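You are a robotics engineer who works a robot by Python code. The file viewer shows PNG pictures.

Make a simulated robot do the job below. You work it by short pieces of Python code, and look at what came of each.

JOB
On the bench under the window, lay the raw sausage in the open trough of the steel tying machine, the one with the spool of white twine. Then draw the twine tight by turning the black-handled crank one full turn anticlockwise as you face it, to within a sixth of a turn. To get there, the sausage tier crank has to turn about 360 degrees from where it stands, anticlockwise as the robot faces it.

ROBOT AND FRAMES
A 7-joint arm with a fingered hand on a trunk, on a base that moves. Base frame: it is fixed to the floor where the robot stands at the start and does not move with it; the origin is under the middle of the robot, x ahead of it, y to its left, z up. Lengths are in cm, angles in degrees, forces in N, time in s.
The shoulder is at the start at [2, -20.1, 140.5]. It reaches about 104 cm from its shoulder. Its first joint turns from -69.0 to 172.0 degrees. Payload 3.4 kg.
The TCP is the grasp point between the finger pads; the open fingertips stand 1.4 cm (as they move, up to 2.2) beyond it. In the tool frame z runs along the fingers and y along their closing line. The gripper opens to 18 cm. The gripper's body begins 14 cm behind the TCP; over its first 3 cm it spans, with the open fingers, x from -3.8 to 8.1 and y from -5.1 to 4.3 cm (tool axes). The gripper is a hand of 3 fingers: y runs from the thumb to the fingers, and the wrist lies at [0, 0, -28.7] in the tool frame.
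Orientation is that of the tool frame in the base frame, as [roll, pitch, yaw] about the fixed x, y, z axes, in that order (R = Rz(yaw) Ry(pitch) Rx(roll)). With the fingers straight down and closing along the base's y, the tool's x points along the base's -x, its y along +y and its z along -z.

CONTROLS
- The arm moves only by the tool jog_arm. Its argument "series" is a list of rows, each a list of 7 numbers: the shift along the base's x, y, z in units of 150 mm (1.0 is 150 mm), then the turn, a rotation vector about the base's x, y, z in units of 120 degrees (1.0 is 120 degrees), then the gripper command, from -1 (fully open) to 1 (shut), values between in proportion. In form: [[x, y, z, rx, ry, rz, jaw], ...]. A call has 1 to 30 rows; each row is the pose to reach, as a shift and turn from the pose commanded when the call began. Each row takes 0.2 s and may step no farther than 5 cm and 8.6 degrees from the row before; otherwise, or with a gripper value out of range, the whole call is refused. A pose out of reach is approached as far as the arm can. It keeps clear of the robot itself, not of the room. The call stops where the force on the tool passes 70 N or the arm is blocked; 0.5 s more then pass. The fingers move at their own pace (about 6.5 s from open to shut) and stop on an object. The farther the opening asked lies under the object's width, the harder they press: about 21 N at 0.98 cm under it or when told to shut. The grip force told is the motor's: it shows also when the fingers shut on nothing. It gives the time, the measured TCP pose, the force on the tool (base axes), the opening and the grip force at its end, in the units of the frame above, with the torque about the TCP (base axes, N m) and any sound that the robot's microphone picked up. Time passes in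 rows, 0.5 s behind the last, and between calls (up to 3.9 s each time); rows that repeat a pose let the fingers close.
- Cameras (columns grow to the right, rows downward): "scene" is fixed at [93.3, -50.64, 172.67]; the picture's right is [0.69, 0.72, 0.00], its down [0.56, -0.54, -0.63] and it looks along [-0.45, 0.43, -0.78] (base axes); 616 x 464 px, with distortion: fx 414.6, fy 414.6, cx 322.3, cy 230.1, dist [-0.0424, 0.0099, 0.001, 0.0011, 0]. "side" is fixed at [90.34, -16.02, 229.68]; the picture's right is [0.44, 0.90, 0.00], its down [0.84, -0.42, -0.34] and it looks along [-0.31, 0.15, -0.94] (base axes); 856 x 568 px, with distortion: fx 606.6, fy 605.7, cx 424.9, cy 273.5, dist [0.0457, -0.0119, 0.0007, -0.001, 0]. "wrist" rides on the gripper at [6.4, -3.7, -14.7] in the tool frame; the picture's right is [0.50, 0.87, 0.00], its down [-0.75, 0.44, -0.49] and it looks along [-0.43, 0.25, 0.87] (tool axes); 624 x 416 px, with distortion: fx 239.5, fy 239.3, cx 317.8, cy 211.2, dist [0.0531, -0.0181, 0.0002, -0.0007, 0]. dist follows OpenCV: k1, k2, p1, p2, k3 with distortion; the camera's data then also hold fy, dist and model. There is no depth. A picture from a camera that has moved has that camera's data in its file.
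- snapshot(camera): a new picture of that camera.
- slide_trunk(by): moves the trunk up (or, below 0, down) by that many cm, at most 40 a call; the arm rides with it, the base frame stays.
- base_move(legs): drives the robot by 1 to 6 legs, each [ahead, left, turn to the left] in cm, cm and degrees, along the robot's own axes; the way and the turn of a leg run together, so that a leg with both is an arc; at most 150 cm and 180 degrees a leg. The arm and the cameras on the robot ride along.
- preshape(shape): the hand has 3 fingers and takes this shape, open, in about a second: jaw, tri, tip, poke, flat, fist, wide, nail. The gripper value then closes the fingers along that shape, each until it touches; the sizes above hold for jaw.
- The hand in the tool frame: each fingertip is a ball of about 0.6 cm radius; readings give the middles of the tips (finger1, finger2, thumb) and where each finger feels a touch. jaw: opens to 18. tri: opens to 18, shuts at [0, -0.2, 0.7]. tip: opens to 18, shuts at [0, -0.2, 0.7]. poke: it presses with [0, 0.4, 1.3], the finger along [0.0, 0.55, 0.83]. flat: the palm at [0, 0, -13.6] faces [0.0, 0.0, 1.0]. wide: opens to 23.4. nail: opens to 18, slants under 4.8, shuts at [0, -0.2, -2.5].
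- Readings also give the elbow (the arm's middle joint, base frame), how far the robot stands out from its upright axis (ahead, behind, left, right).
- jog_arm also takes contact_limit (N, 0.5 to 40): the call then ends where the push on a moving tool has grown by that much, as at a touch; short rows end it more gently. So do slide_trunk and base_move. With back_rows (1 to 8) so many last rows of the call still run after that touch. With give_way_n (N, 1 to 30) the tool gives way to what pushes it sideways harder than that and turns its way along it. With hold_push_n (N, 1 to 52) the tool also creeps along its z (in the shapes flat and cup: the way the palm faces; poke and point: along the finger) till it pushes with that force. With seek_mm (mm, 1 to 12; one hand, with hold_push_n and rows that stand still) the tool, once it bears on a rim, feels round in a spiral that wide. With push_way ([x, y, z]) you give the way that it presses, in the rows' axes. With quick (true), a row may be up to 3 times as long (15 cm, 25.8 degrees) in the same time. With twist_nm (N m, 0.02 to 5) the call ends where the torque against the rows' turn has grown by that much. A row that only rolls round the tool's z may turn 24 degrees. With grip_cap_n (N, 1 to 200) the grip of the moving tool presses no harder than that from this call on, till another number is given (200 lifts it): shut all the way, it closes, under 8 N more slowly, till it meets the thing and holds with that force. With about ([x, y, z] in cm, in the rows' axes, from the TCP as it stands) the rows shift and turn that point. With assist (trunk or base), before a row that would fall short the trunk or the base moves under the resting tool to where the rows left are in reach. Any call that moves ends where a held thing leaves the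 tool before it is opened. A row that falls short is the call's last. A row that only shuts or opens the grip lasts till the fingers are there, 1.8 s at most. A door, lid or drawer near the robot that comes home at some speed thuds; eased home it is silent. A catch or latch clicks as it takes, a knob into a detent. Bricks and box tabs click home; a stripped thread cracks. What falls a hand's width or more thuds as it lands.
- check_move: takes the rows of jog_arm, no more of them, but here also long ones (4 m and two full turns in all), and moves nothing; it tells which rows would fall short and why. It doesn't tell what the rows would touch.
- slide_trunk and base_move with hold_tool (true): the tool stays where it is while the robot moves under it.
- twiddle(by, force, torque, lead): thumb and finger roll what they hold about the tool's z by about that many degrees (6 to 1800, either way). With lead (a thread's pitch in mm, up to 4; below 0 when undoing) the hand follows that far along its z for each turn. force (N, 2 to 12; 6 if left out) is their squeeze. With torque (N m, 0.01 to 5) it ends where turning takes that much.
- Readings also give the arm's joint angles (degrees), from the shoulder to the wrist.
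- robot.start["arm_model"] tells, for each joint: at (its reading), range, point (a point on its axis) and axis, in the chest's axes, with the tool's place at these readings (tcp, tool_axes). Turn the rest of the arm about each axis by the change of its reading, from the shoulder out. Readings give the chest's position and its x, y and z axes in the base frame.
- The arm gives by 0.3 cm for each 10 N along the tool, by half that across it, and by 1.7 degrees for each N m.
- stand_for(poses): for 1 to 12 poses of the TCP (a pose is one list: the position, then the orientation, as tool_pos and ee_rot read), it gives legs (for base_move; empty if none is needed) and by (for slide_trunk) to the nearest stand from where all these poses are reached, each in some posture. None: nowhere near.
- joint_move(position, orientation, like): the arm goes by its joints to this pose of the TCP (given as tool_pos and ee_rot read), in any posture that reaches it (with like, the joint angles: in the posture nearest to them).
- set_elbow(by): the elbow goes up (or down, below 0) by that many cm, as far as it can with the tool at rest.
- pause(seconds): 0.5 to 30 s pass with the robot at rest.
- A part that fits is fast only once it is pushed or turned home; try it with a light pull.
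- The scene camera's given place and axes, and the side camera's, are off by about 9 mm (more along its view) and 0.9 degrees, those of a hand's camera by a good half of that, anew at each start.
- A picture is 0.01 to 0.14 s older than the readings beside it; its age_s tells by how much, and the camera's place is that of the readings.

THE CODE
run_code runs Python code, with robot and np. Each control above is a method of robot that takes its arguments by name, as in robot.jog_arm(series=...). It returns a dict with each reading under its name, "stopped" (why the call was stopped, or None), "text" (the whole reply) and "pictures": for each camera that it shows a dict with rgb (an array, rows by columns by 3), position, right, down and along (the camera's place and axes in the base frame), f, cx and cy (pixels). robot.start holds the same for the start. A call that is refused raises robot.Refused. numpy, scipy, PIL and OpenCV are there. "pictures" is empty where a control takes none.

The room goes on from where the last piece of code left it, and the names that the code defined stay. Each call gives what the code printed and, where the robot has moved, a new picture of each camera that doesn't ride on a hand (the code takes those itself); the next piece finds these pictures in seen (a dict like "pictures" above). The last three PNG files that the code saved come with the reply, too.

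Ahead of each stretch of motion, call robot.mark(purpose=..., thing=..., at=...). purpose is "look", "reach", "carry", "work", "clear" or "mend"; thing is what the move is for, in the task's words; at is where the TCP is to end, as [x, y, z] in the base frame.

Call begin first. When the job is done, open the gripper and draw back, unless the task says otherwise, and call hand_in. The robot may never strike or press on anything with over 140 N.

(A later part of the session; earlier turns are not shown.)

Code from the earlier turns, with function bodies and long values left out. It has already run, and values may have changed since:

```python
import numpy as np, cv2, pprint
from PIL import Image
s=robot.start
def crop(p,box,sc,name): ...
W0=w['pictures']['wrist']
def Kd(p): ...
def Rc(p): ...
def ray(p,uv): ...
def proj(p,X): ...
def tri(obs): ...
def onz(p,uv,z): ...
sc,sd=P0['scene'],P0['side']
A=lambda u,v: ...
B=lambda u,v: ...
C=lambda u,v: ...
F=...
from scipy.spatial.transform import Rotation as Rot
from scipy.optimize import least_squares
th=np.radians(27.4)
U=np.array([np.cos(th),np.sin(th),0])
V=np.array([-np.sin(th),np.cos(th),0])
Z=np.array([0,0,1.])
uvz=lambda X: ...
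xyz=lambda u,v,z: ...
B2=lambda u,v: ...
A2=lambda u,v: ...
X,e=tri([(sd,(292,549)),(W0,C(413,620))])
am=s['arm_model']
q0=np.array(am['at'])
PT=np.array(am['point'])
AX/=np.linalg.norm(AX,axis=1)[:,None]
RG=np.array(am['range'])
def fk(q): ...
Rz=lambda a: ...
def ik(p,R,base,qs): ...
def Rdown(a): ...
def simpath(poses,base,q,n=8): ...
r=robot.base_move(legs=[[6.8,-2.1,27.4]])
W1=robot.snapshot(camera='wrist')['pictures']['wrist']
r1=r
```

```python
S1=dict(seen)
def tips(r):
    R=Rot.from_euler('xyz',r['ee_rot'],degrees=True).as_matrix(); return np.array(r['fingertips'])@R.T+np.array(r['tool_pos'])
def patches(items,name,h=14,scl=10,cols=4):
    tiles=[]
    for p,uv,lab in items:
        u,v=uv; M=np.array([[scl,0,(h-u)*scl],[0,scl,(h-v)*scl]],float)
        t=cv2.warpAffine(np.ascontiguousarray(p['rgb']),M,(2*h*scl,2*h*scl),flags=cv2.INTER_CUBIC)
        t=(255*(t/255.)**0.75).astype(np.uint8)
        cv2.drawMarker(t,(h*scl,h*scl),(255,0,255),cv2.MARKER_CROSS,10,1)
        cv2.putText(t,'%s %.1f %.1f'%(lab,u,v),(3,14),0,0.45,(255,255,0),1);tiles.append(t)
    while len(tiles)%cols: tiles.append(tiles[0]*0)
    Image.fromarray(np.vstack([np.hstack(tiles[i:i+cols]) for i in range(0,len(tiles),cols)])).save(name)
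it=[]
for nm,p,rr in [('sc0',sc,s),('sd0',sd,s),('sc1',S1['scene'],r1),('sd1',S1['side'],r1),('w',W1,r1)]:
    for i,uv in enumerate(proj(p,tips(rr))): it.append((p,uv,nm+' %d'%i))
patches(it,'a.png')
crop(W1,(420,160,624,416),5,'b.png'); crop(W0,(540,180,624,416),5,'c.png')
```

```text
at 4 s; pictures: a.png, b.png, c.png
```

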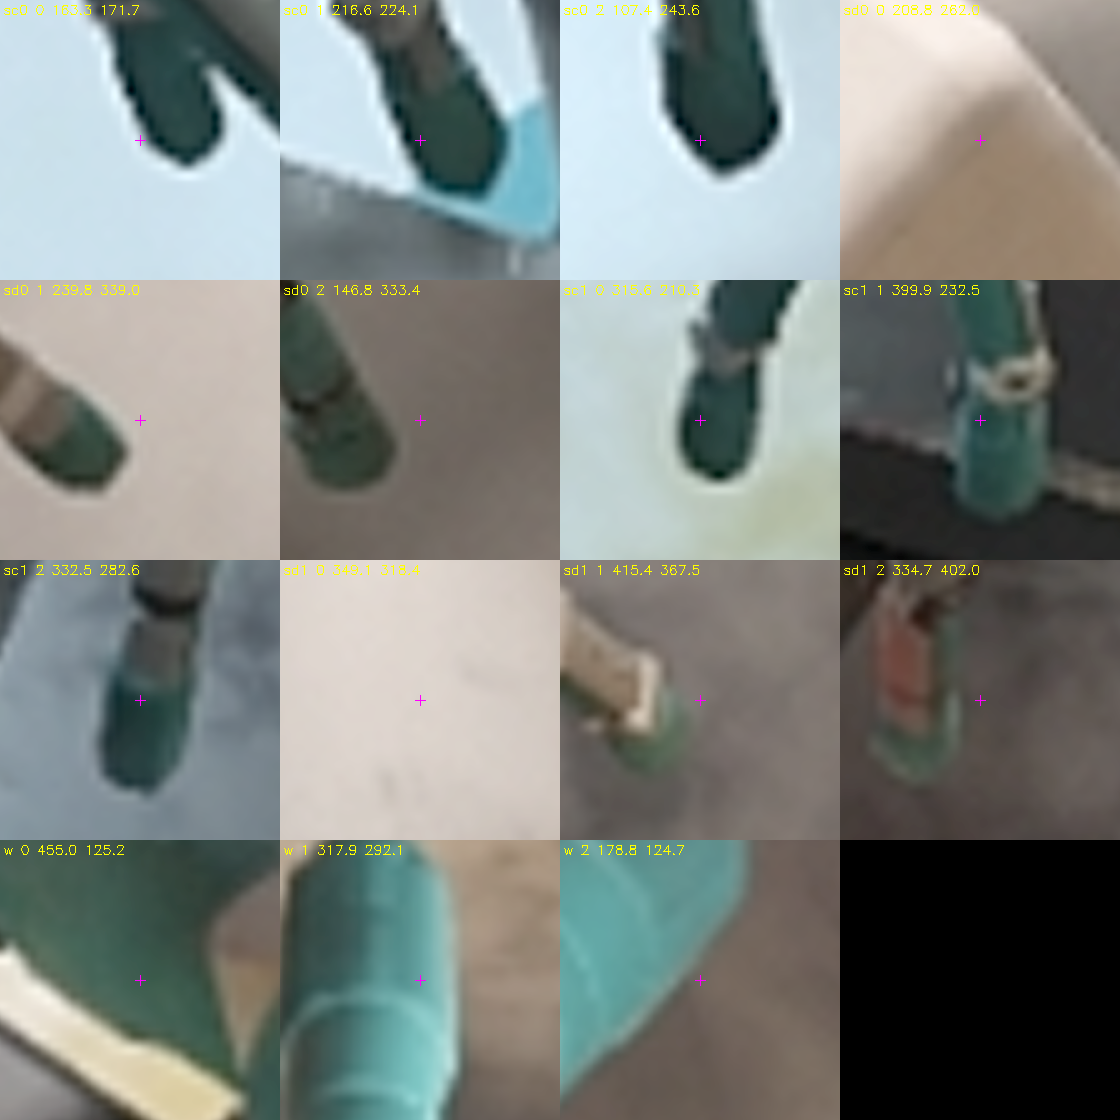

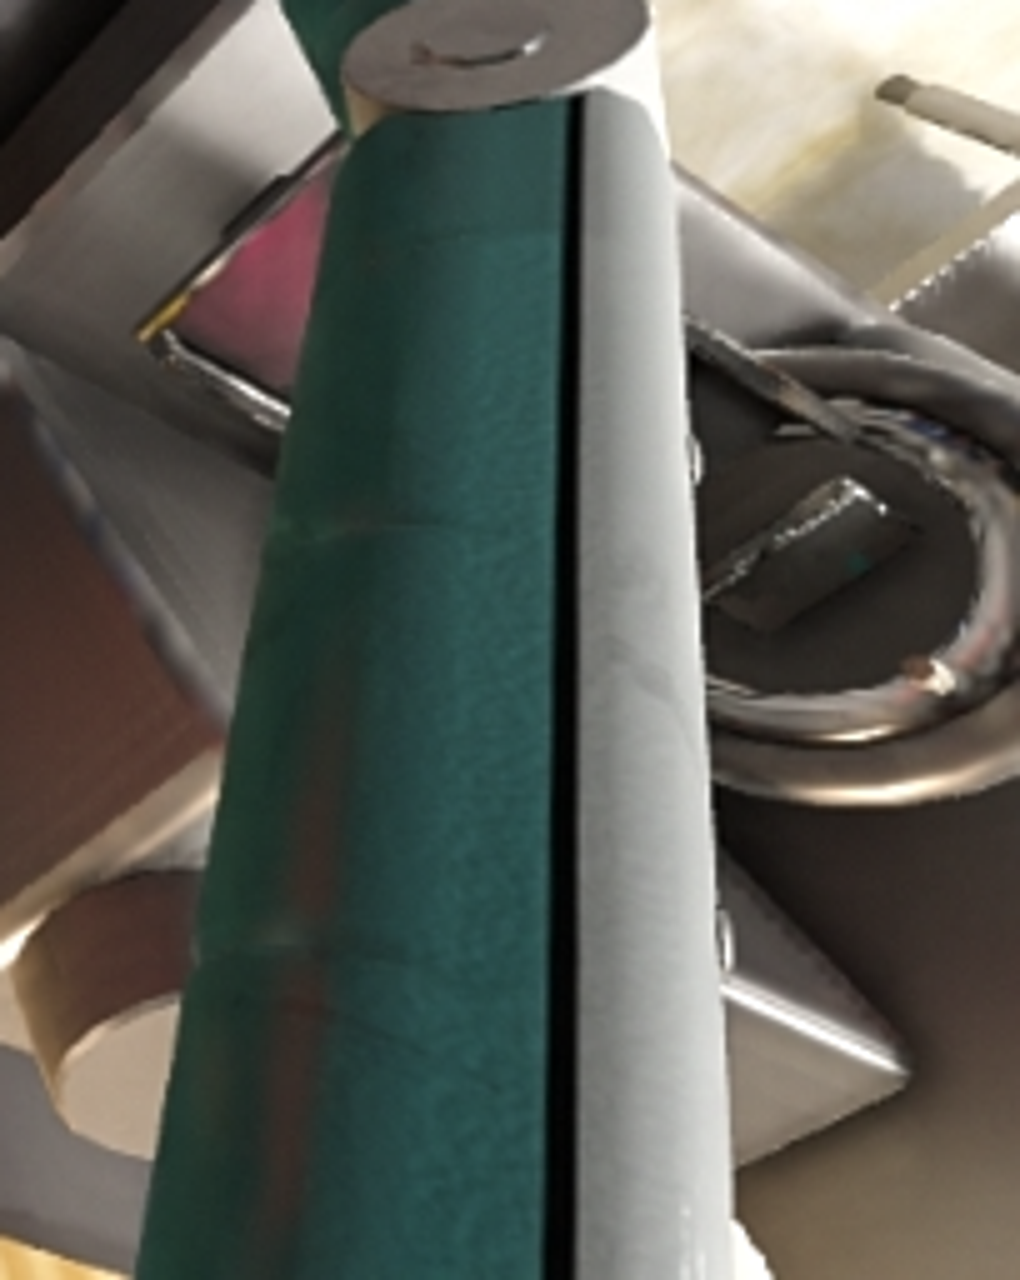

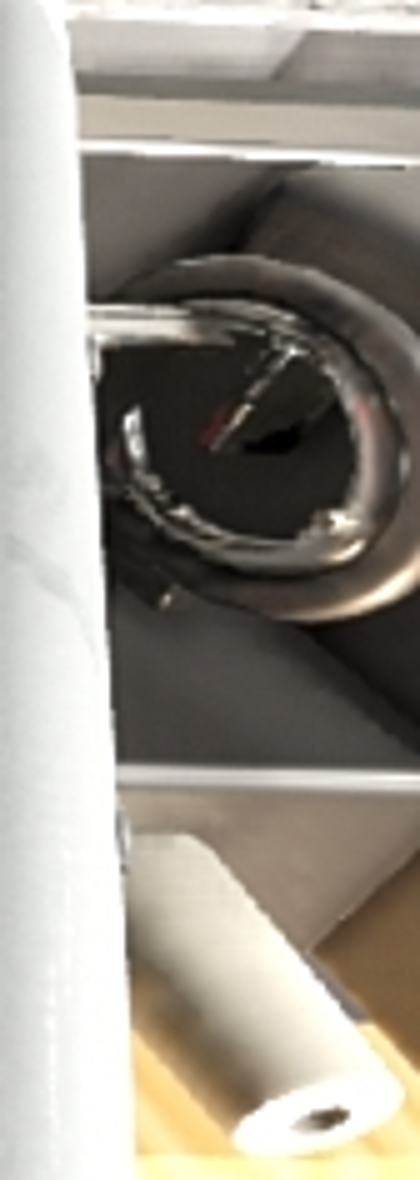

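```python
def corr(p,d):
    R=Rc(p); Rn=Rot.from_rotvec(np.radians(d[3:])).as_matrix()@R
    q=dict(p); q['position']=np.array(p['position'])+R.T@d[:3]; q['right'],q['down'],q['along']=Rn; return q
def cid(p): return {414.6:0,606.6:1,239.5:2}[p['f']]
D1=lambda u,v:(420+(u+.5)/5-.5,160+(v+.5)/5-.5)
OB={k:list(zip([sc,sd,W0],v)) for k,v in F.items()}
E=lambda x0,y0,k:(lambda u,v:(x0+(u+.5)/k-.5,y0+(v+.5)/k-.5))
OB['saus1']=[(sc,E(400,330,8)(264,131)),(sd,E(390,430,8)(461,133)),(W0,E(280,260,10)(659,259)),(W1,C(530,430))]
OB['saus2']=[(sc,E(400,330,8)(307,781)),(sd,E(390,430,8)(240,744)),(W0,E(280,260,10)(121,343)),(W1,C(357,390))]
OB['tr_fr'].append((W1,D1(140,335)))
OB['tcorner']=[(sc,A2(515,378)),(sd,B2(538,636))]
OB['farleg']=[(sc,A(177,635)),(W1,D1(890,88)),(W0,C(1172,295))]
OB['screw']=[(sc,A2(637,350)),(sd,B2(811,400))]
OB['low1'].append((W1,C(815,721)))
T0,T1=tips(s),tips(r1)
KN=[(sc,(167.3,169.8),T0[0],1.5),(sc,(220.5,224.8),T0[1],1.5),(sc,(109.7,242),T0[2],1.5),(sd,(234.8,342),T0[1],1.5),(sd,(139.8,336.3),T0[2],1.5),
(sc,(317.4,212.8),T1[0],2),(sc,(401.7,238.3),T1[1],2),(sc,(332,287.8),T1[2],2),(sd,(410.5,371),T1[1],2),(sd,(328.2,406.8),T1[2],2),
(W1,(312.3,283),T1[1],1.5),(W1,(168,108),T1[2],4),(W1,(453,111),T1[0],4)]
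SG={'top1':2.5,'top2':2.5,'low1':2.5,'low2':2.5}
def ba(verbose=True):
    ks=list(OB);X0=np.array([tri(OB[k])[0] for k in ks])
    def f(x):
        d=x[:18].reshape(3,6);X=x[18:].reshape(-1,3)
        res=[(d/np.array([[.7,.7,1.2,.6,.6,.6]]*2+[[.4,.4,.6,.4,.4,.4]])).ravel()]
        for k,Xk in zip(ks,X):
            for p,uv in OB[k]: res.append((proj(corr(p,d[cid(p)]),Xk)[0]-uv)/SG.get(k,1))
        for p,uv,Xk,sg in KN: res.append((proj(corr(p,d[cid(p)]),Xk)[0]-uv)/sg)
        return np.concatenate(res)
    r=least_squares(f,np.r_[np.zeros(18),X0.ravel()],loss='soft_l1',f_scale=2)
    d=r.x[:18].reshape(3,6);X=dict(zip(ks,r.x[18:].reshape(-1,3)))
    if verbose:
        print(d)
        for k in ks: print(k,X[k],uvz(X[k]),[(proj(corr(p,d[cid(p)]),X[k])[0]-uv).round(1).tolist() for p,uv in OB[k]])
        print([(proj(corr(p,d[cid(p)]),Xk)[0]-uv).round(1).tolist() for p,uv,Xk,sg in KN])
    return d,X
DD,XX=ba()
cc=lambda p:corr(p,DD[cid(p)])
```

```text
[[-0.   -1.37 -0.09  0.55  0.31  1.9 ]
 [ 0.44  0.09  0.79 -0.36 -0.12  0.31]
 [ 0.13  0.86  0.24 -0.2  -0.86 -0.25]]
spool [ 55.71  25.77 118.  ] [ 61.32  -2.76 118.  ] [[0.6, -1.6], [-0.4, 0.5], [-0.1, -0.5]]
disc [ 61.29  16.21 111.79] [ 61.87 -13.81 111.79] [[-0.1, -0.1], [0.1, 0.1]]
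hend [14.21 29.62 92.67] [26.25 19.75 92.67] [[0.2, 0.1], [-0.1, -0.1]]
tr_fl [46.66  2.87 97.12] [ 42.74 -18.93  97.12] [[0.5, 0.2], [-0.4, -0.3]]
tr_fr [53.49  6.94 97.4 ] [ 50.69 -18.46  97.4 ] [[0.2, -1.4], [0.4, 1.0], [0.0, -0.6]]
top1 [ 53.82  40.47 116.71] [ 66.4   11.16 116.71] [[-0.2, -0.1], [0.1, 0.1]]
top2 [ 29.68  27.67 116.99] [ 39.09  10.9  116.99] [[0.0, 0.0], [-0.0, -0.0]]
low1 [ 67.79  15.22 108.83] [ 67.19 -17.68 108.83] [[0.3, -0.7], [-0.2, 0.0], [-0.2, -0.2]]
low2 [ 57.36  10.08 108.41] [ 55.57 -17.45 108.41] [[-0.3, -0.2], [0.2, 0.2]]
saus1 [82.41 -5.2  83.94] [ 70.77 -42.54  83.94] [[-0.1, -0.1], [0.5, -0.3], [-0.0, 0.1], [-0.4, -0.4]]
saus2 [ 94.15 -17.95  83.46] [ 75.33 -59.27  83.46] [[-0.7, 0.2], [0.4, -0.0], [0.3, -0.3], [-0.3, 0.4]]
tcorner [ 38.   -19.13  89.52] [ 24.93 -34.47  89.52] [[0.4, 0.1], [-0.3, -0.2]]
farleg [13.37 35.99 71.8 ] [28.43 25.79 71.8 ] [[-7.0, 6.6], [-1.3, 0.2], [19.7, 1.0]]
screw [ 9.6   8.47 39.13] [12.42  3.1  39.13] [[0.5, 0.2], [-0.4, -0.3]]
[[0.3, 0.6], [-1.3, 0.6], [0.4, -0.5], [-0.8, -0.2], [0.3, -0.6], [1.0, 0.5], [0.1, 0.3], [0.8, -0.9], [0.8, 0.5], [1.3, -0.8], [0.8, 1.3], [0.5, 1.1], [-3.3, -0.4]]
at 4 s; pictures: none, as the robot has not moved
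```

```python
del OB['farleg']
DD,XX=ba()
zs=(XX['saus1'][2]+XX['saus2'][2])/2
for p,e,a,b in [(sc,E(400,330,8),(243,462),(388,448)),(sd,E(390,430,8),(314,425),(440,468))]:
    Xa,Xb=onz(cc(p),e(*a),zs),onz(cc(p),e(*b),zs);print((Xa+Xb)/2,np.linalg.norm(Xa-Xb))
d=XX['saus1']-XX['saus2'];print((XX['saus1']+XX['saus2'])/2,np.degrees(np.arctan2(d[1],d[0])),np.linalg.norm(d))
crop(sc,(340,115,425,220),11,'a.png');crop(sd,(400,185,510,305),9,'b.png')
```

```text
[[-0.58 -0.65 -0.25  0.04 -0.19  1.67]
 [ 0.4   0.16  0.16 -0.39 -0.27  0.06]
 [ 0.29  0.78  0.19  0.04 -0.41  0.15]]
spool [ 55.81  26.43 117.55] [ 61.71  -2.21 117.55] [[-0.2, -0.2], [0.2, 0.2], [-0.0, -0.0]]
disc [ 61.57  16.45 111.93] [ 62.23 -13.73 111.93] [[-0.1, -0.1], [0.1, 0.1]]
hend [14.87 29.9  93.59] [26.96 19.7  93.59] [[0.0, 0.0], [-0.0, -0.0]]
tr_fl [46.88  3.12 97.4 ] [ 43.06 -18.81  97.4 ] [[0.5, 0.2], [-0.4, -0.3]]
tr_fr [53.51  7.34 96.89] [ 50.88 -18.11  96.89] [[-0.5, -0.2], [0.5, 0.9], [0.3, -0.1]]
top1 [ 54.32  40.68 117.21] [ 66.95  11.12 117.21] [[-0.3, -0.2], [0.2, 0.2]]
top2 [ 30.09  27.98 117.5 ] [ 39.59  10.99 117.5 ] [[-0.0, -0.0], [0.0, 0.0]]
low1 [ 67.92  15.64 108.61] [ 67.5  -17.37 108.61] [[-0.2, -0.6], [0.1, -0.7], [-0.8, -0.1]]
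low2 [ 57.6   10.31 108.54] [ 55.88 -17.35 108.54] [[-0.3, -0.2], [0.3, 0.2]]
saus1 [82.64 -5.22 84.12] [ 70.97 -42.66  84.12] [[0.1, 0.2], [0.1, -0.3], [0.4, 0.4], [-0.2, -0.5]]
saus2 [ 94.29 -18.05  83.9 ] [ 75.41 -59.42  83.9 ] [[0.2, 0.1], [-0.1, -0.2], [0.6, -0.2], [-0.3, -0.1]]
tcorner [ 38.16 -18.87  89.89] [ 25.2  -34.31  89.89] [[0.3, 0.1], [-0.2, -0.1]]
screw [10.68  8.74 41.33] [13.5   2.85 41.33] [[0.3, 0.1], [-0.2, -0.2]]
[[-0.2, 0.8], [-1.2, 0.1], [0.2, -0.7], [-1.0, 0.3], [0.4, 0.3], [0.4, 0.5], [-0.6, -0.3], [0.9, -1.6], [-0.1, 0.1], [1.0, -1.1], [0.4, 0.9], [1.4, 1.1], [-3.0, 0.6]]
[ 89.28 -11.37  84.01] 4.00678095773397
[ 89.16 -11.23  84.01] 3.7174543967717693
[ 88.47 -11.63  84.01] 132.22999812808598 17.337525888214703
at 4 s; pictures: a.png, b.png
```

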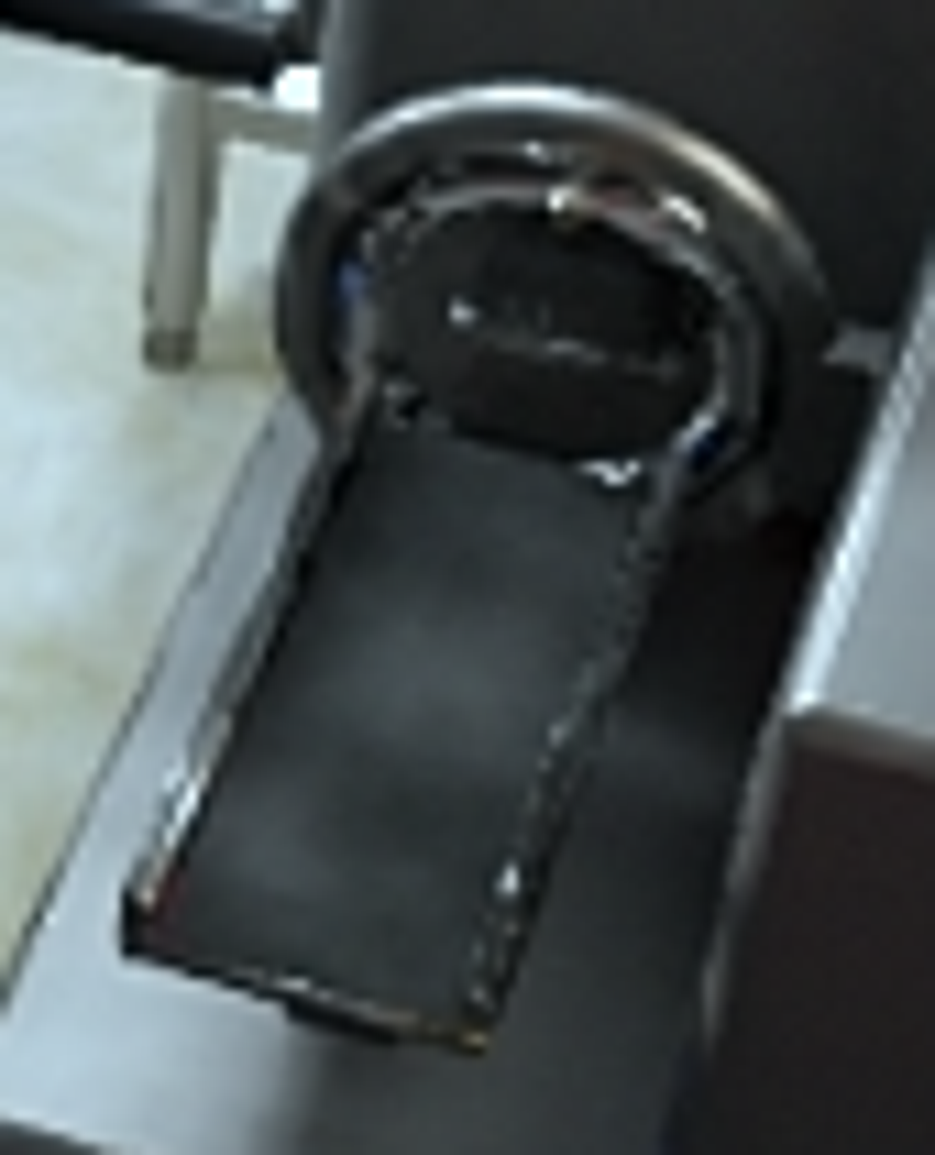

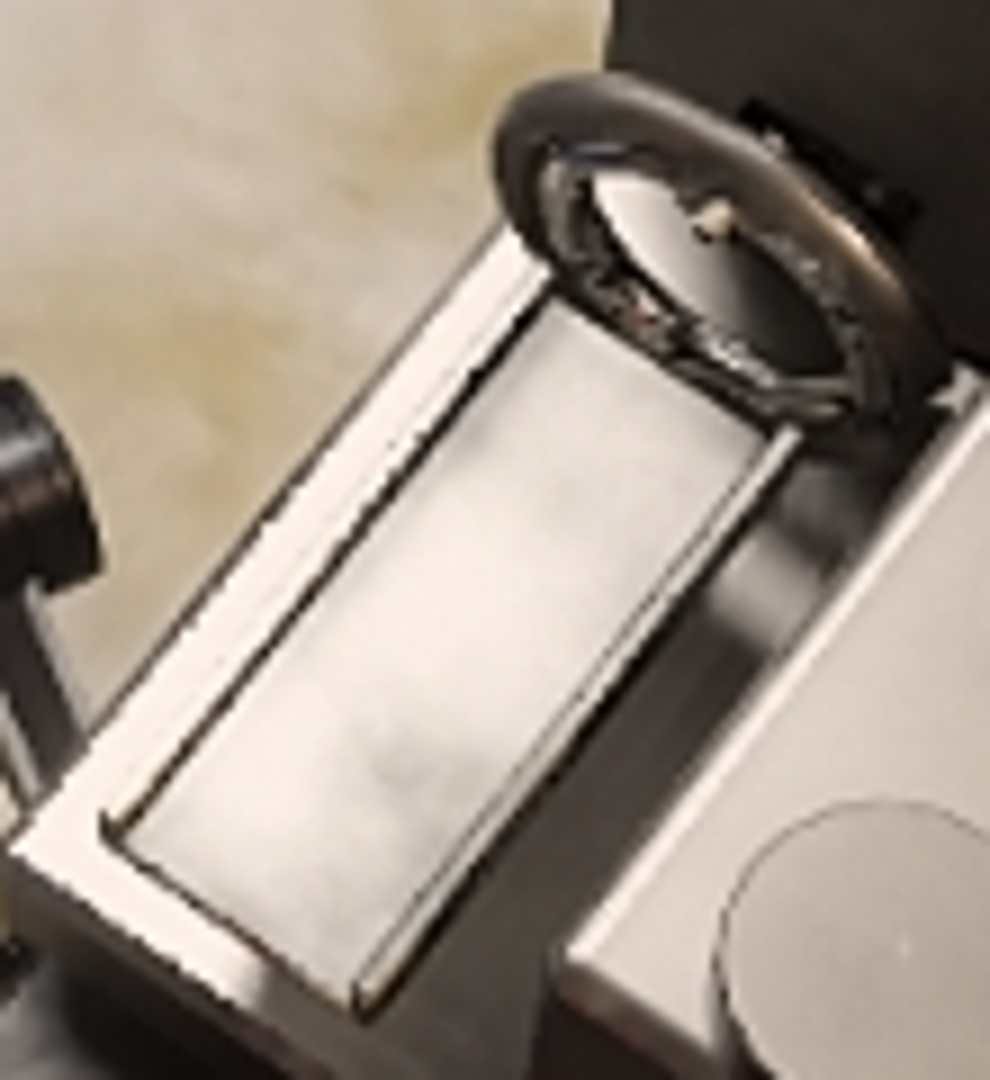

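```python
def Rof(r): return Rot.from_euler('xyz',r['ee_rot'],degrees=True).as_matrix()
def rows_of(poses,r,p0=None,R0=None):
    p0=np.array(r['tool_pos']) if p0 is None else p0; R0=Rof(r) if R0 is None else R0
    return [[*((p-p0)/15).tolist(),*(np.degrees(Rot.from_matrix(R@R0.T).as_rotvec())/120).tolist(),float(j)] for p,R,j in poses]
from math import comb
def bez(cp,t):
    n=len(cp)-1; return sum(comb(n,i)*t**i*(1-t)**(n-i)*np.array(c,float) for i,c in enumerate(cp))
def curve(r,cps,R1,jaw,n,rot_end=1.0,rot_start=0.0):
    p0=np.array(r['tool_pos']);R0=Rof(r);rv=Rot.from_matrix(R1@R0.T).as_rotvec();out=[]
    tt=np.linspace(0,1,400);pp=np.array([bez([p0]+list(cps),t) for t in tt]);L=np.r_[0,np.cumsum(np.linalg.norm(np.diff(pp,axis=0),axis=1))]
    for i in range(1,n+1):
        t=i/n;e=0.3*t+0.7*(3*t*t-2*t**3)
        out.append((bez([p0]+list(cps),np.interp(e*L[-1],L,tt)),Rot.from_rotvec(rv*np.clip((e-rot_start)/(rot_end-rot_start),0,1)).as_matrix()@R0,jaw))
    return out
jw=lambda w:1-w/9
SM=np.array([89.2,-11.3,84.0]);Rg=Rdown(42.2);G=SM+0.85*Rg[:,1]
rows=rows_of(curve(r,[G+[-6,-1,24],G+[0,0,7]],Rg,jw(10),16),r)
print(robot.check_move(series=rows)['text'])
print(robot.check_move(series=rows+rows_of([(G+[0,0,1],Rg,0)],r))['text'])
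```

```text
every row is in reach
fingertips at the last pose, as now bent (base frame): [[87.7, -1.3, 90.4], [98.9, -13.6, 90.4], [82.6, -17.2, 90.4]]
every row is in reach
fingertips at the last pose, as now bent (base frame): [[87.7, -1.3, 84.4], [98.9, -13.6, 84.4], [82.6, -17.2, 84.4]]
at 4 s; pictures: scene, side
```

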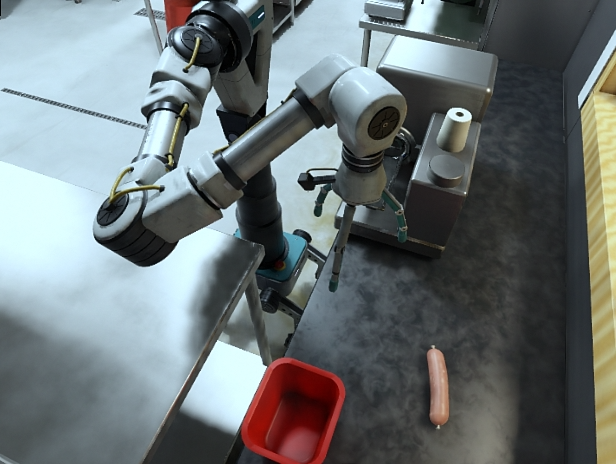

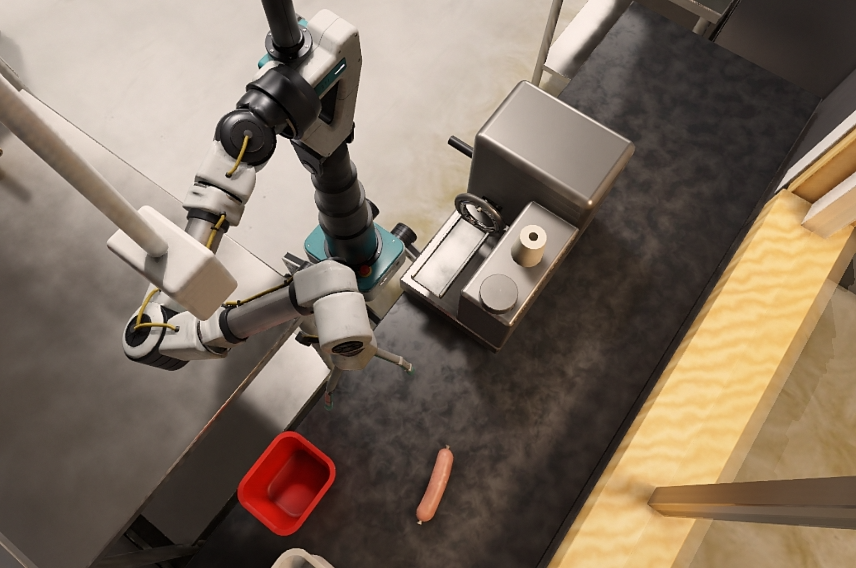

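```python
robot.mark(purpose='reach',thing='raw sausage',at=(G+[0,0,.3]).tolist())
r=robot.jog_arm(series=rows);print(r['text']);r2=r
W2=robot.snapshot(camera='wrist')['pictures']['wrist']
crop(W2,(0,0,624,416),2,'c.png')
it=[]
for nm,p in [('sc',robot.snapshot(camera='scene')['pictures']['scene']),('sd',robot.snapshot(camera='side')['pictures']['side']),('w',W2)]:
    for i,uv in enumerate(proj(cc(p),tips(r))): it.append((p,uv,nm+' %d'%i))
for k in ('saus1','saus2'): it.append((W2,proj(cc(W2),XX[k])[0],k))
patches(it,'a.png')
```

```text
clock: 7.4
tool_pos: [89.77, -10.88, 90.94]
ee_rot: [179.8, -0.2, 132.2]
wrist_force: [-0.1, -0.3, 0.1]
ft_torque: [-0.03, -0.01, 0.0]
grip_width: 10.06
gripper_force: 0.0
shape: jaw
fingertips: [[4.97, 2.86, 0.77], [-4.92, 2.83, 0.81], [-0.05, -5.65, 0.76]]
joint angles: [70.0, 40.6, -63.6, 54.4, 70.0, -90.6, -5.2]
elbow: [55.06, -24.22, 120.83]
joints allow a turn about the tool's z of: [190.0, -160.0]
trunk travel left (down, up): [-41.1, 13.1]
robot x, y, heading: [6.93, -0.55, 26.9]
stands out: [75.6, 28.5, 26.1, 53.4]
chest position: [8.11, -0.63, 130.39]
chest axes: [[0.8911, 0.4536, -0.0155], [-0.4535, 0.8912, 0.0052], [0.0161, 0.0024, 0.9999]]
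at 7 s; pictures: scene, side, c.png, a.png
```

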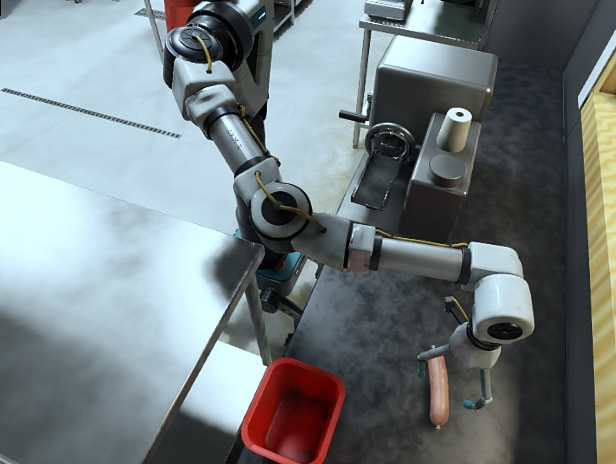

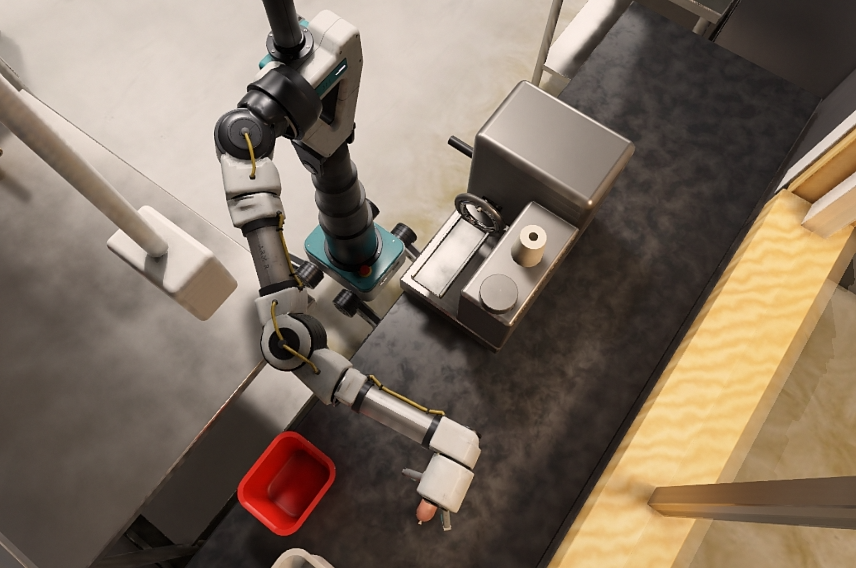

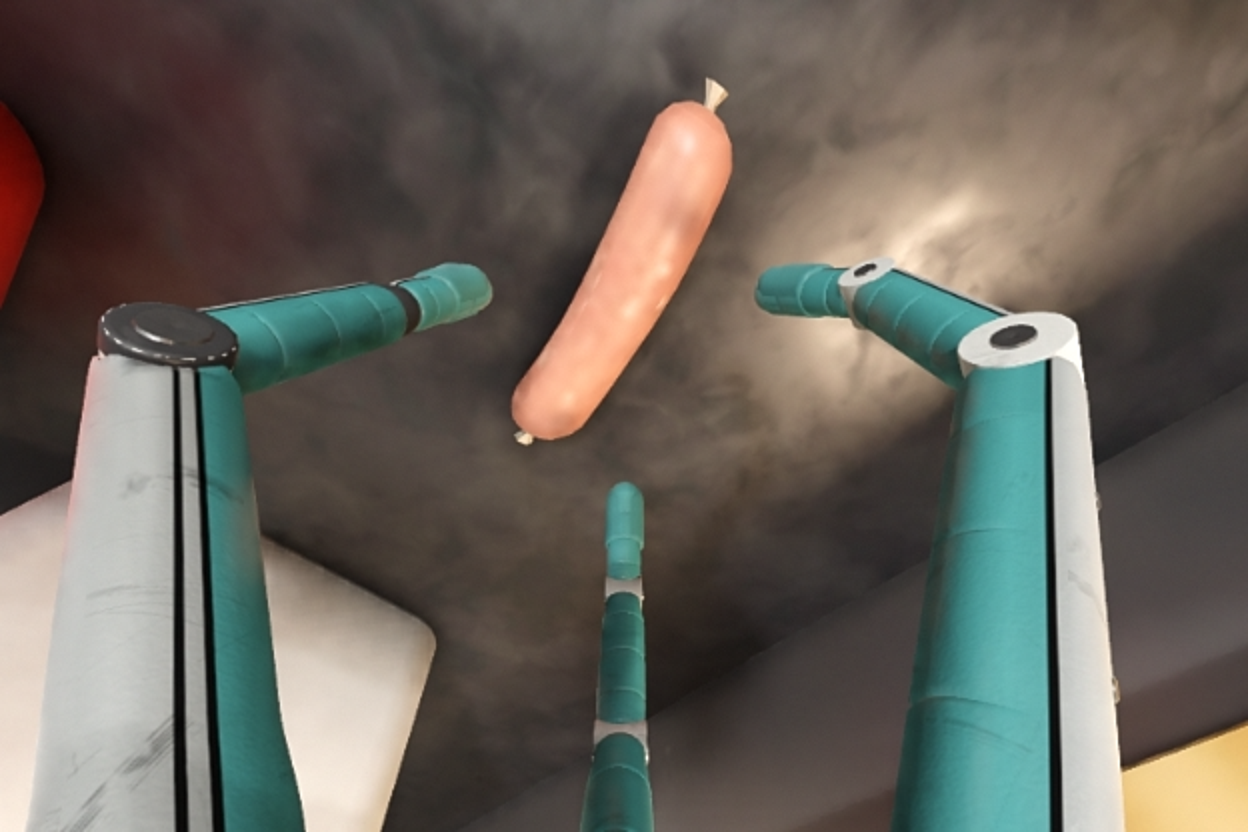

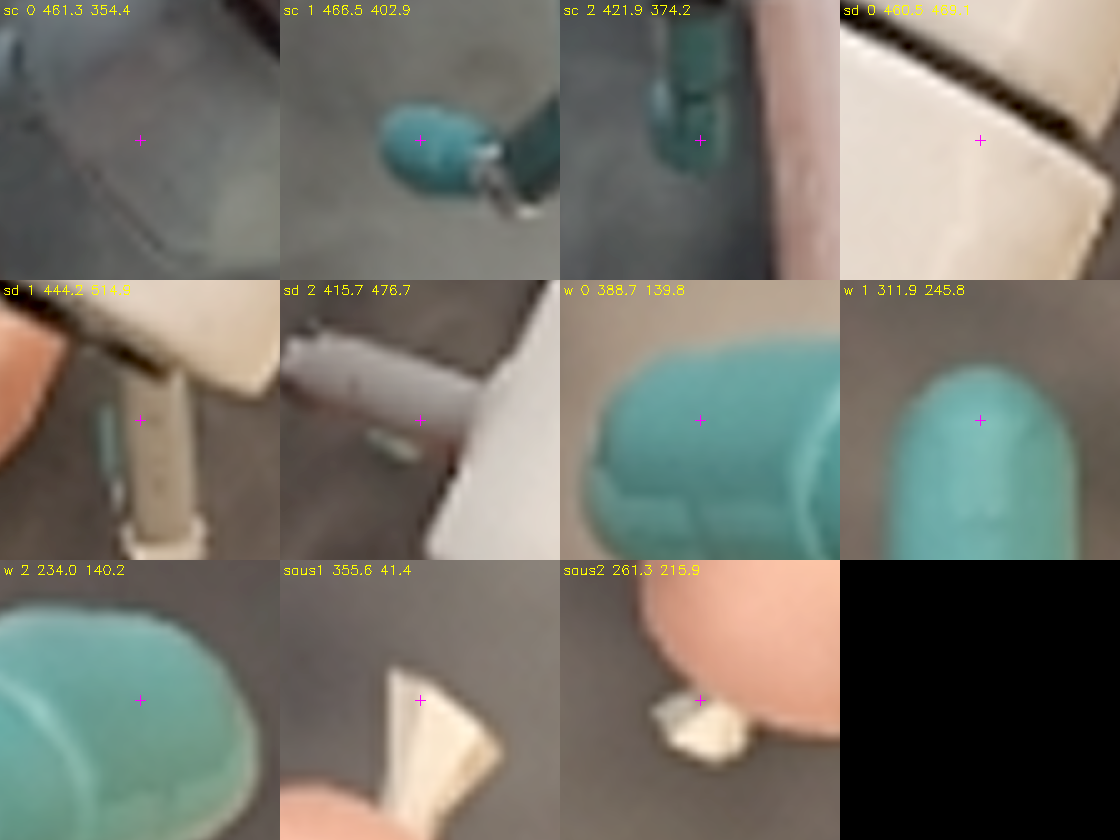

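```python
T2=tips(r2)
OB['saus1'].append((W2,(357.4,45.0)));OB['saus2'].append((W2,(261.4,218.5)))
KN+=[(W2,(388,143.8),T2[0],2),(W2,(312.2,248),T2[1],1.5),(W2,(235,144),T2[2],2),(sc,(466,403.4),T2[1],1.5),(sc,(420.8,374),T2[2],1.5)]
DD,XX=ba()
zs=(XX['saus1'][2]+XX['saus2'][2])/2
for p,e,a,b in [(sc,E(400,330,8),(243,462),(388,448)),(sd,E(390,430,8),(314,425),(440,468)),(W2,C,(584,276),(660,316))]:
    Xa,Xb=onz(cc(p),e(*a),zs),onz(cc(p),e(*b),zs);print((Xa+Xb)/2,np.linalg.norm(Xa-Xb))
d=XX['saus1']-XX['saus2'];print((XX['saus1']+XX['saus2'])/2,np.degrees(np.arctan2(d[1],d[0])),np.linalg.norm(d))
```

```text
[[-0.57 -0.75 -0.31  0.11 -0.2   1.75]
 [ 0.36  0.05 -0.02 -0.36 -0.31  0.08]
 [ 0.31  0.56  0.11  0.27 -0.32  0.25]]
spool [ 55.73  26.56 117.53] [ 61.7   -2.07 117.53] [[-0.2, -0.3], [0.1, -0.1], [-0.2, 0.0]]
disc [ 61.55  16.53 111.91] [ 62.25 -13.65 111.91] [[-0.1, -0.1], [0.1, 0.1]]
hend [14.72 30.04 93.38] [26.89 19.9  93.38] [[0.0, 0.0], [-0.0, -0.0]]
tr_fl [46.86  3.18 97.32] [ 43.06 -18.74  97.32] [[0.5, 0.2], [-0.4, -0.3]]
tr_fr [53.44  7.44 96.66] [ 50.87 -17.99  96.66] [[-0.6, 0.0], [0.5, 0.8], [0.3, 0.1]]
top1 [ 54.26  40.82 117.16] [ 66.96  11.27 117.16] [[-0.2, -0.1], [0.2, 0.2]]
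top2 [ 29.98  28.09 117.4 ] [ 39.54  11.15 117.4 ] [[0.0, 0.0], [-0.0, -0.0]]
low1 [ 67.9   15.74 108.55] [ 67.53 -17.27 108.55] [[-0.2, -0.5], [0.1, -0.8], [-0.8, -0.1]]
low2 [ 57.58  10.38 108.51] [ 55.9  -17.28 108.51] [[-0.3, -0.2], [0.2, 0.2]]
saus1 [82.74 -5.15 84.11] [ 71.09 -42.65  84.11] [[0.2, 0.3], [0.3, -0.1], [0.6, 0.3], [0.0, -0.1], [-0.2, -0.0]]
saus2 [ 94.37 -18.08  84.07] [ 75.46 -59.48  84.07] [[0.0, 0.2], [-0.3, -0.1], [0.6, -0.2], [-0.5, 0.3], [0.1, -0.2]]
tcorner [ 38.13 -18.84  89.76] [ 25.18 -34.28  89.76] [[0.2, 0.1], [-0.2, -0.1]]
screw [10.55  8.86 40.91] [13.44  3.01 40.91] [[0.3, 0.1], [-0.2, -0.1]]
[[-0.1, 0.7], [-1.2, 0.1], [0.2, -0.9], [-0.9, 0.3], [0.6, 0.4], [0.3, 0.5], [-0.8, -0.1], [0.6, -1.5], [-0.3, 0.1], [0.9, -1.2], [0.5, 2.0], [2.4, 4.1], [-3.1, 3.8], [0.8, -1.2], [-0.2, -0.7], [-0.4, -1.2], [-0.0, -0.5], [0.7, 0.2]]
[ 89.36 -11.34  84.09] 4.0088757841525124
[ 89.23 -11.19  84.09] 3.7207696015853444
[ 88.87 -10.74  84.09] 3.851854077335012
[ 88.55 -11.61  84.09] 131.96337874035044 17.389797047634517
at 7 s; pictures: none, as the robot has not moved
```

```python
SM=np.array([89.25,-11.1,84.1]);Rg=Rdown(42.0);G=SM+0.78*Rg[:,1]+[0,0,0.45]
robot.mark(purpose='reach',thing='raw sausage',at=G.tolist())
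ps=curve(r,[G],Rg,jw(7),6)+[(G,Rg,jw(3.5))]*2
r=robot.jog_arm(series=rows_of(ps,r),grip_cap_n=8);print(r['text']);r3=r
W3=robot.snapshot(camera='wrist')['pictures']['wrist']
crop(W3,(0,0,624,416),2,'c.png')
```

```text
clock: 11.1
tool_pos: [89.83, -10.32, 84.6]
ee_rot: [180.0, 0.1, 132.3]
wrist_force: [-0.4, -0.2, -1.2]
mean force: [0.23, -0.14, 0.01]
ft_torque: [0.01, -0.02, 0.02]
grip_width: 4.65
gripper_force: 8.1
shape: jaw
fingertips: [[1.91, 1.51, 0.46], [-1.92, 1.49, 0.62], [-0.08, -3.09, 0.74]]
touch: [[1.92, 1.16, 0.58], [-1.91, 1.09, 0.73], [0.02, -2.72, 0.8]]
joint angles: [66.2, 37.0, -64.1, 48.3, 68.2, -84.7, -7.4]
elbow: [54.41, -22.22, 118.25]
joints allow a turn about the tool's z of: [190.0, -160.0]
trunk travel left (down, up): [-41.1, 13.1]
robot x, y, heading: [6.92, -0.55, 26.9]
stands out: [75.1, 28.5, 26.1, 51.9]
chest position: [8.11, -0.62, 130.39]
chest axes: [[0.8911, 0.4535, -0.0156], [-0.4535, 0.8912, 0.0051], [0.0162, 0.0025, 0.9999]]
at 11 s; pictures: scene, side, c.png
```

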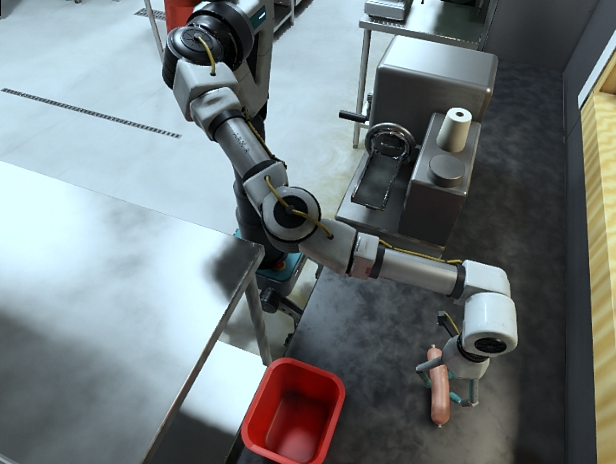

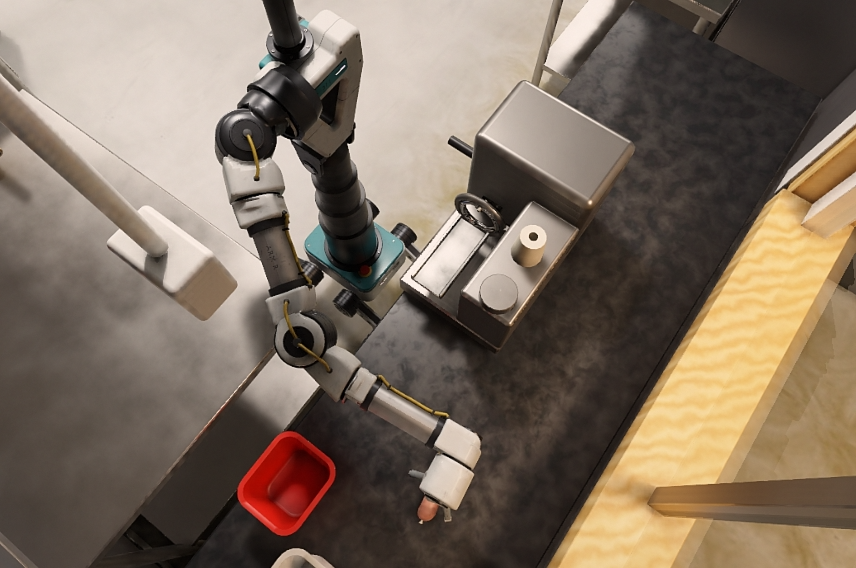

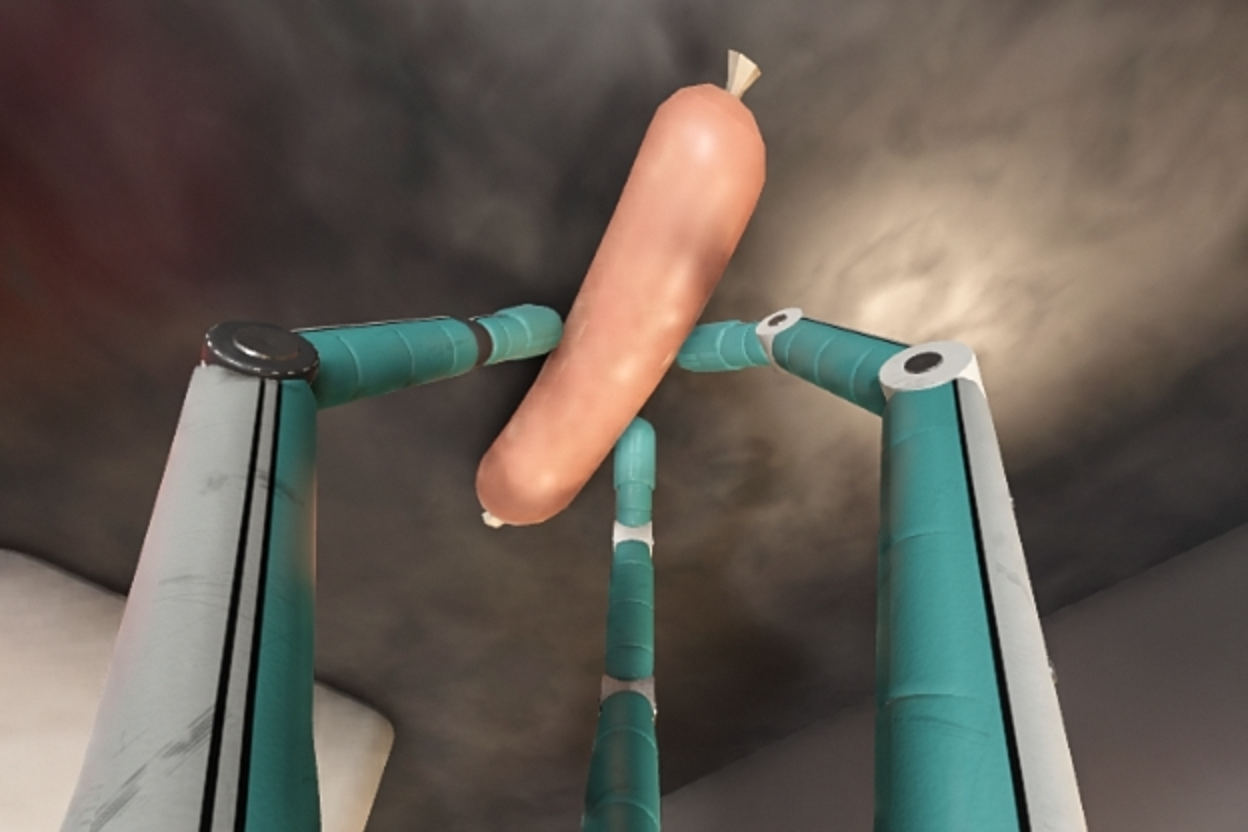

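```python
Eb=E(400,185,9);Ea=E(340,115,11)
for n,uv,z in [('floor nl',(122,850),97),('floor nr',(350,1008),97),('floor fl',(560,298),97),('floor fr',(775,440),97),('rim fr',(793,430),98.4),('rim nr',(360,985),98.4),('rim nl',(103,815),98.4)]:
    print(n,uvz(onz(cc(sd),Eb(*uv),z)))
for n,a,b in [('rim nl',(135,888),(103,815)),('rim nr',(482,990),(360,985)),('eye',(566,208),(714,222))]:
    X,e=tri([(cc(sc),Ea(*a)),(cc(sd),Eb(*b))]);print(n,uvz(X),e)
Rp=Rdown(27.4)
ps=curve(r,[xyz(75,-50.5,104),xyz(46,-56,108),xyz(46.5,-42,107),xyz(48,-25,106),xyz(48,-10.5,103)],Rp,jw(3.5),26,rot_start=.1,rot_end=.7)
for p,_,_ in ps[::2]: print(uvz(p))
rows=rows_of(ps,r);print(robot.check_move(series=rows)['text'])
```

```text
floor nl [ 43.11 -18.09  97.  ]
floor nr [ 50.37 -18.08  97.  ]
floor fl [43.15  1.56 97.  ]
floor fr [50.15  1.53 97.  ]
rim fr [50.61  1.45 98.4 ]
rim nr [ 50.45 -17.83  98.4 ]
rim nl [ 42.46 -18.01  98.4 ]
rim nl [ 42.62 -18.14  98.82] [0.06, 0.06]
rim nr [ 50.61 -17.85  98.4 ] [0.15, 0.15]
eye [ 46.62   2.74 103.79] [0.0, 0.0]
[ 74.97 -50.51  85.63]
[ 74.43 -50.6   88.81]
[ 72.58 -50.83  92.97]
[ 68.96 -51.03  97.3 ]
[ 63.79 -50.7  101.14]
[ 57.71 -48.96 104.1 ]
[ 52.21 -44.65 105.81]
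[ 49.09 -38.15 106.2 ]
[ 47.97 -31.25 105.85]
[ 47.77 -24.82 105.23]
[ 47.86 -19.21 104.5 ]
[ 47.96 -14.69 103.79]
[ 48.   -11.51 103.2 ]
every row is in reach
fingertips at the last pose, as now bent (base frame): [[47.9, 15.1, 102.6], [49.6, 11.7, 102.5], [44.7, 11.3, 102.5]]
at 11 s; pictures: scene, side
```

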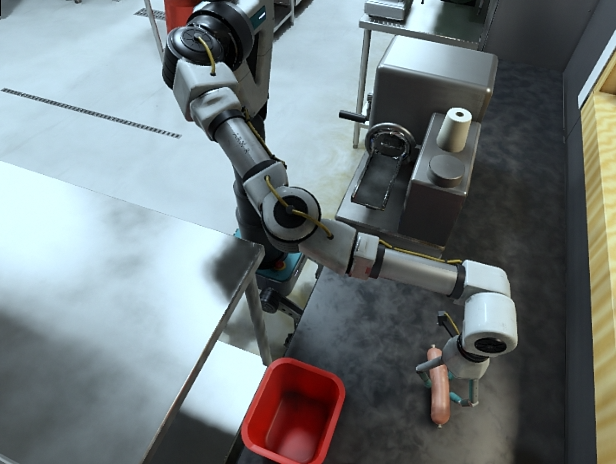

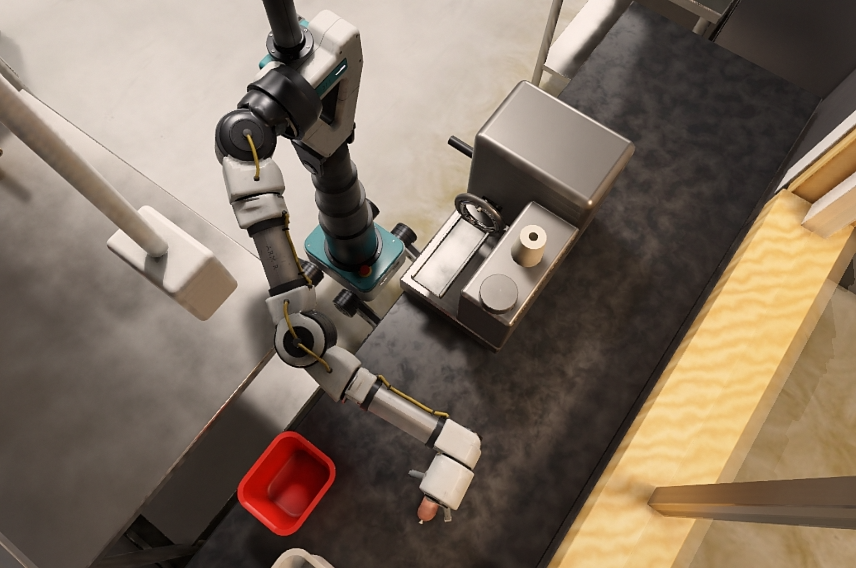

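```python
PL=xyz(47.55,-8.4,99.4)
robot.mark(purpose='carry',thing='raw sausage',at=PL.tolist())
ps=curve(r,[xyz(75,-50.5,104),xyz(46,-54,108),xyz(46.5,-42,107),xyz(47.5,-25,106),xyz(47.55,-9.5,102.8)],Rp,jw(3.5),26,rot_start=.1,rot_end=.7)
r=robot.jog_arm(series=rows_of(ps,r));print(r['text']);r4=r
W4=robot.snapshot(camera='wrist')['pictures']['wrist']
def overlay(p,polys,name,k=2,box=None):
    im=cv2.resize(np.ascontiguousarray(p['rgb']),None,fx=k,fy=k,interpolation=cv2.INTER_CUBIC)
    for P in polys:
        q=((proj(cc(p),P)+.5)*k-.5).round().astype(np.int32)
        if len(q)==1: cv2.drawMarker(im,tuple(int(a) for a in q[0]),(255,0,255),cv2.MARKER_CROSS,10,1)
        else: cv2.polylines(im,[q],True,(255,0,255),1)
    if box: im=im[box[1]*k:box[3]*k,box[0]*k:box[2]*k]
    Image.fromarray(im).save(name)
TRI=[xyz(42.6,-18,98.5),xyz(50.6,-18,98.5),xyz(50.6,1.5,98.5),xyz(42.6,1.5,98.5)]
TFL=[xyz(43.1,-18,97),xyz(50.2,-18,97),xyz(50.2,1.5,97),xyz(43.1,1.5,97)]
overlay(W4,[TRI,TFL],'c.png')
```

```text
clock: 17.1
tool_pos: [46.59, 13.48, 102.91]
ee_rot: [-179.8, -0.2, 117.3]
wrist_force: [0.1, -0.4, -1.5]
ft_torque: [0.04, -0.03, 0.0]
grip_width: 4.58
gripper_force: 7.8
shape: jaw
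fingertips: [[1.73, 1.54, 0.57], [-1.84, 1.49, 0.57], [-0.08, -3.09, 0.74]]
touch: [[1.73, 1.01, 0.6], [-1.8, 1.07, 0.63], [0.07, -2.68, 0.78]]
joint angles: [80.4, 37.0, -76.7, 133.5, 88.8, -100.8, 95.1]
elbow: [56.26, -21.15, 125.26]
joints allow a turn about the tool's z of: [70.0, -260.0]
trunk travel left (down, up): [-41.1, 13.1]
robot x, y, heading: [6.92, -0.55, 26.9]
stands out: [46.0, 28.5, 26.1, 48.6]
chest position: [7.92, -0.49, 130.36]
chest axes: [[0.8911, 0.4536, -0.0149], [-0.4536, 0.8912, 0.0035], [0.0148, 0.0036, 0.9999]]
at 17 s; pictures: scene, side, c.png
```

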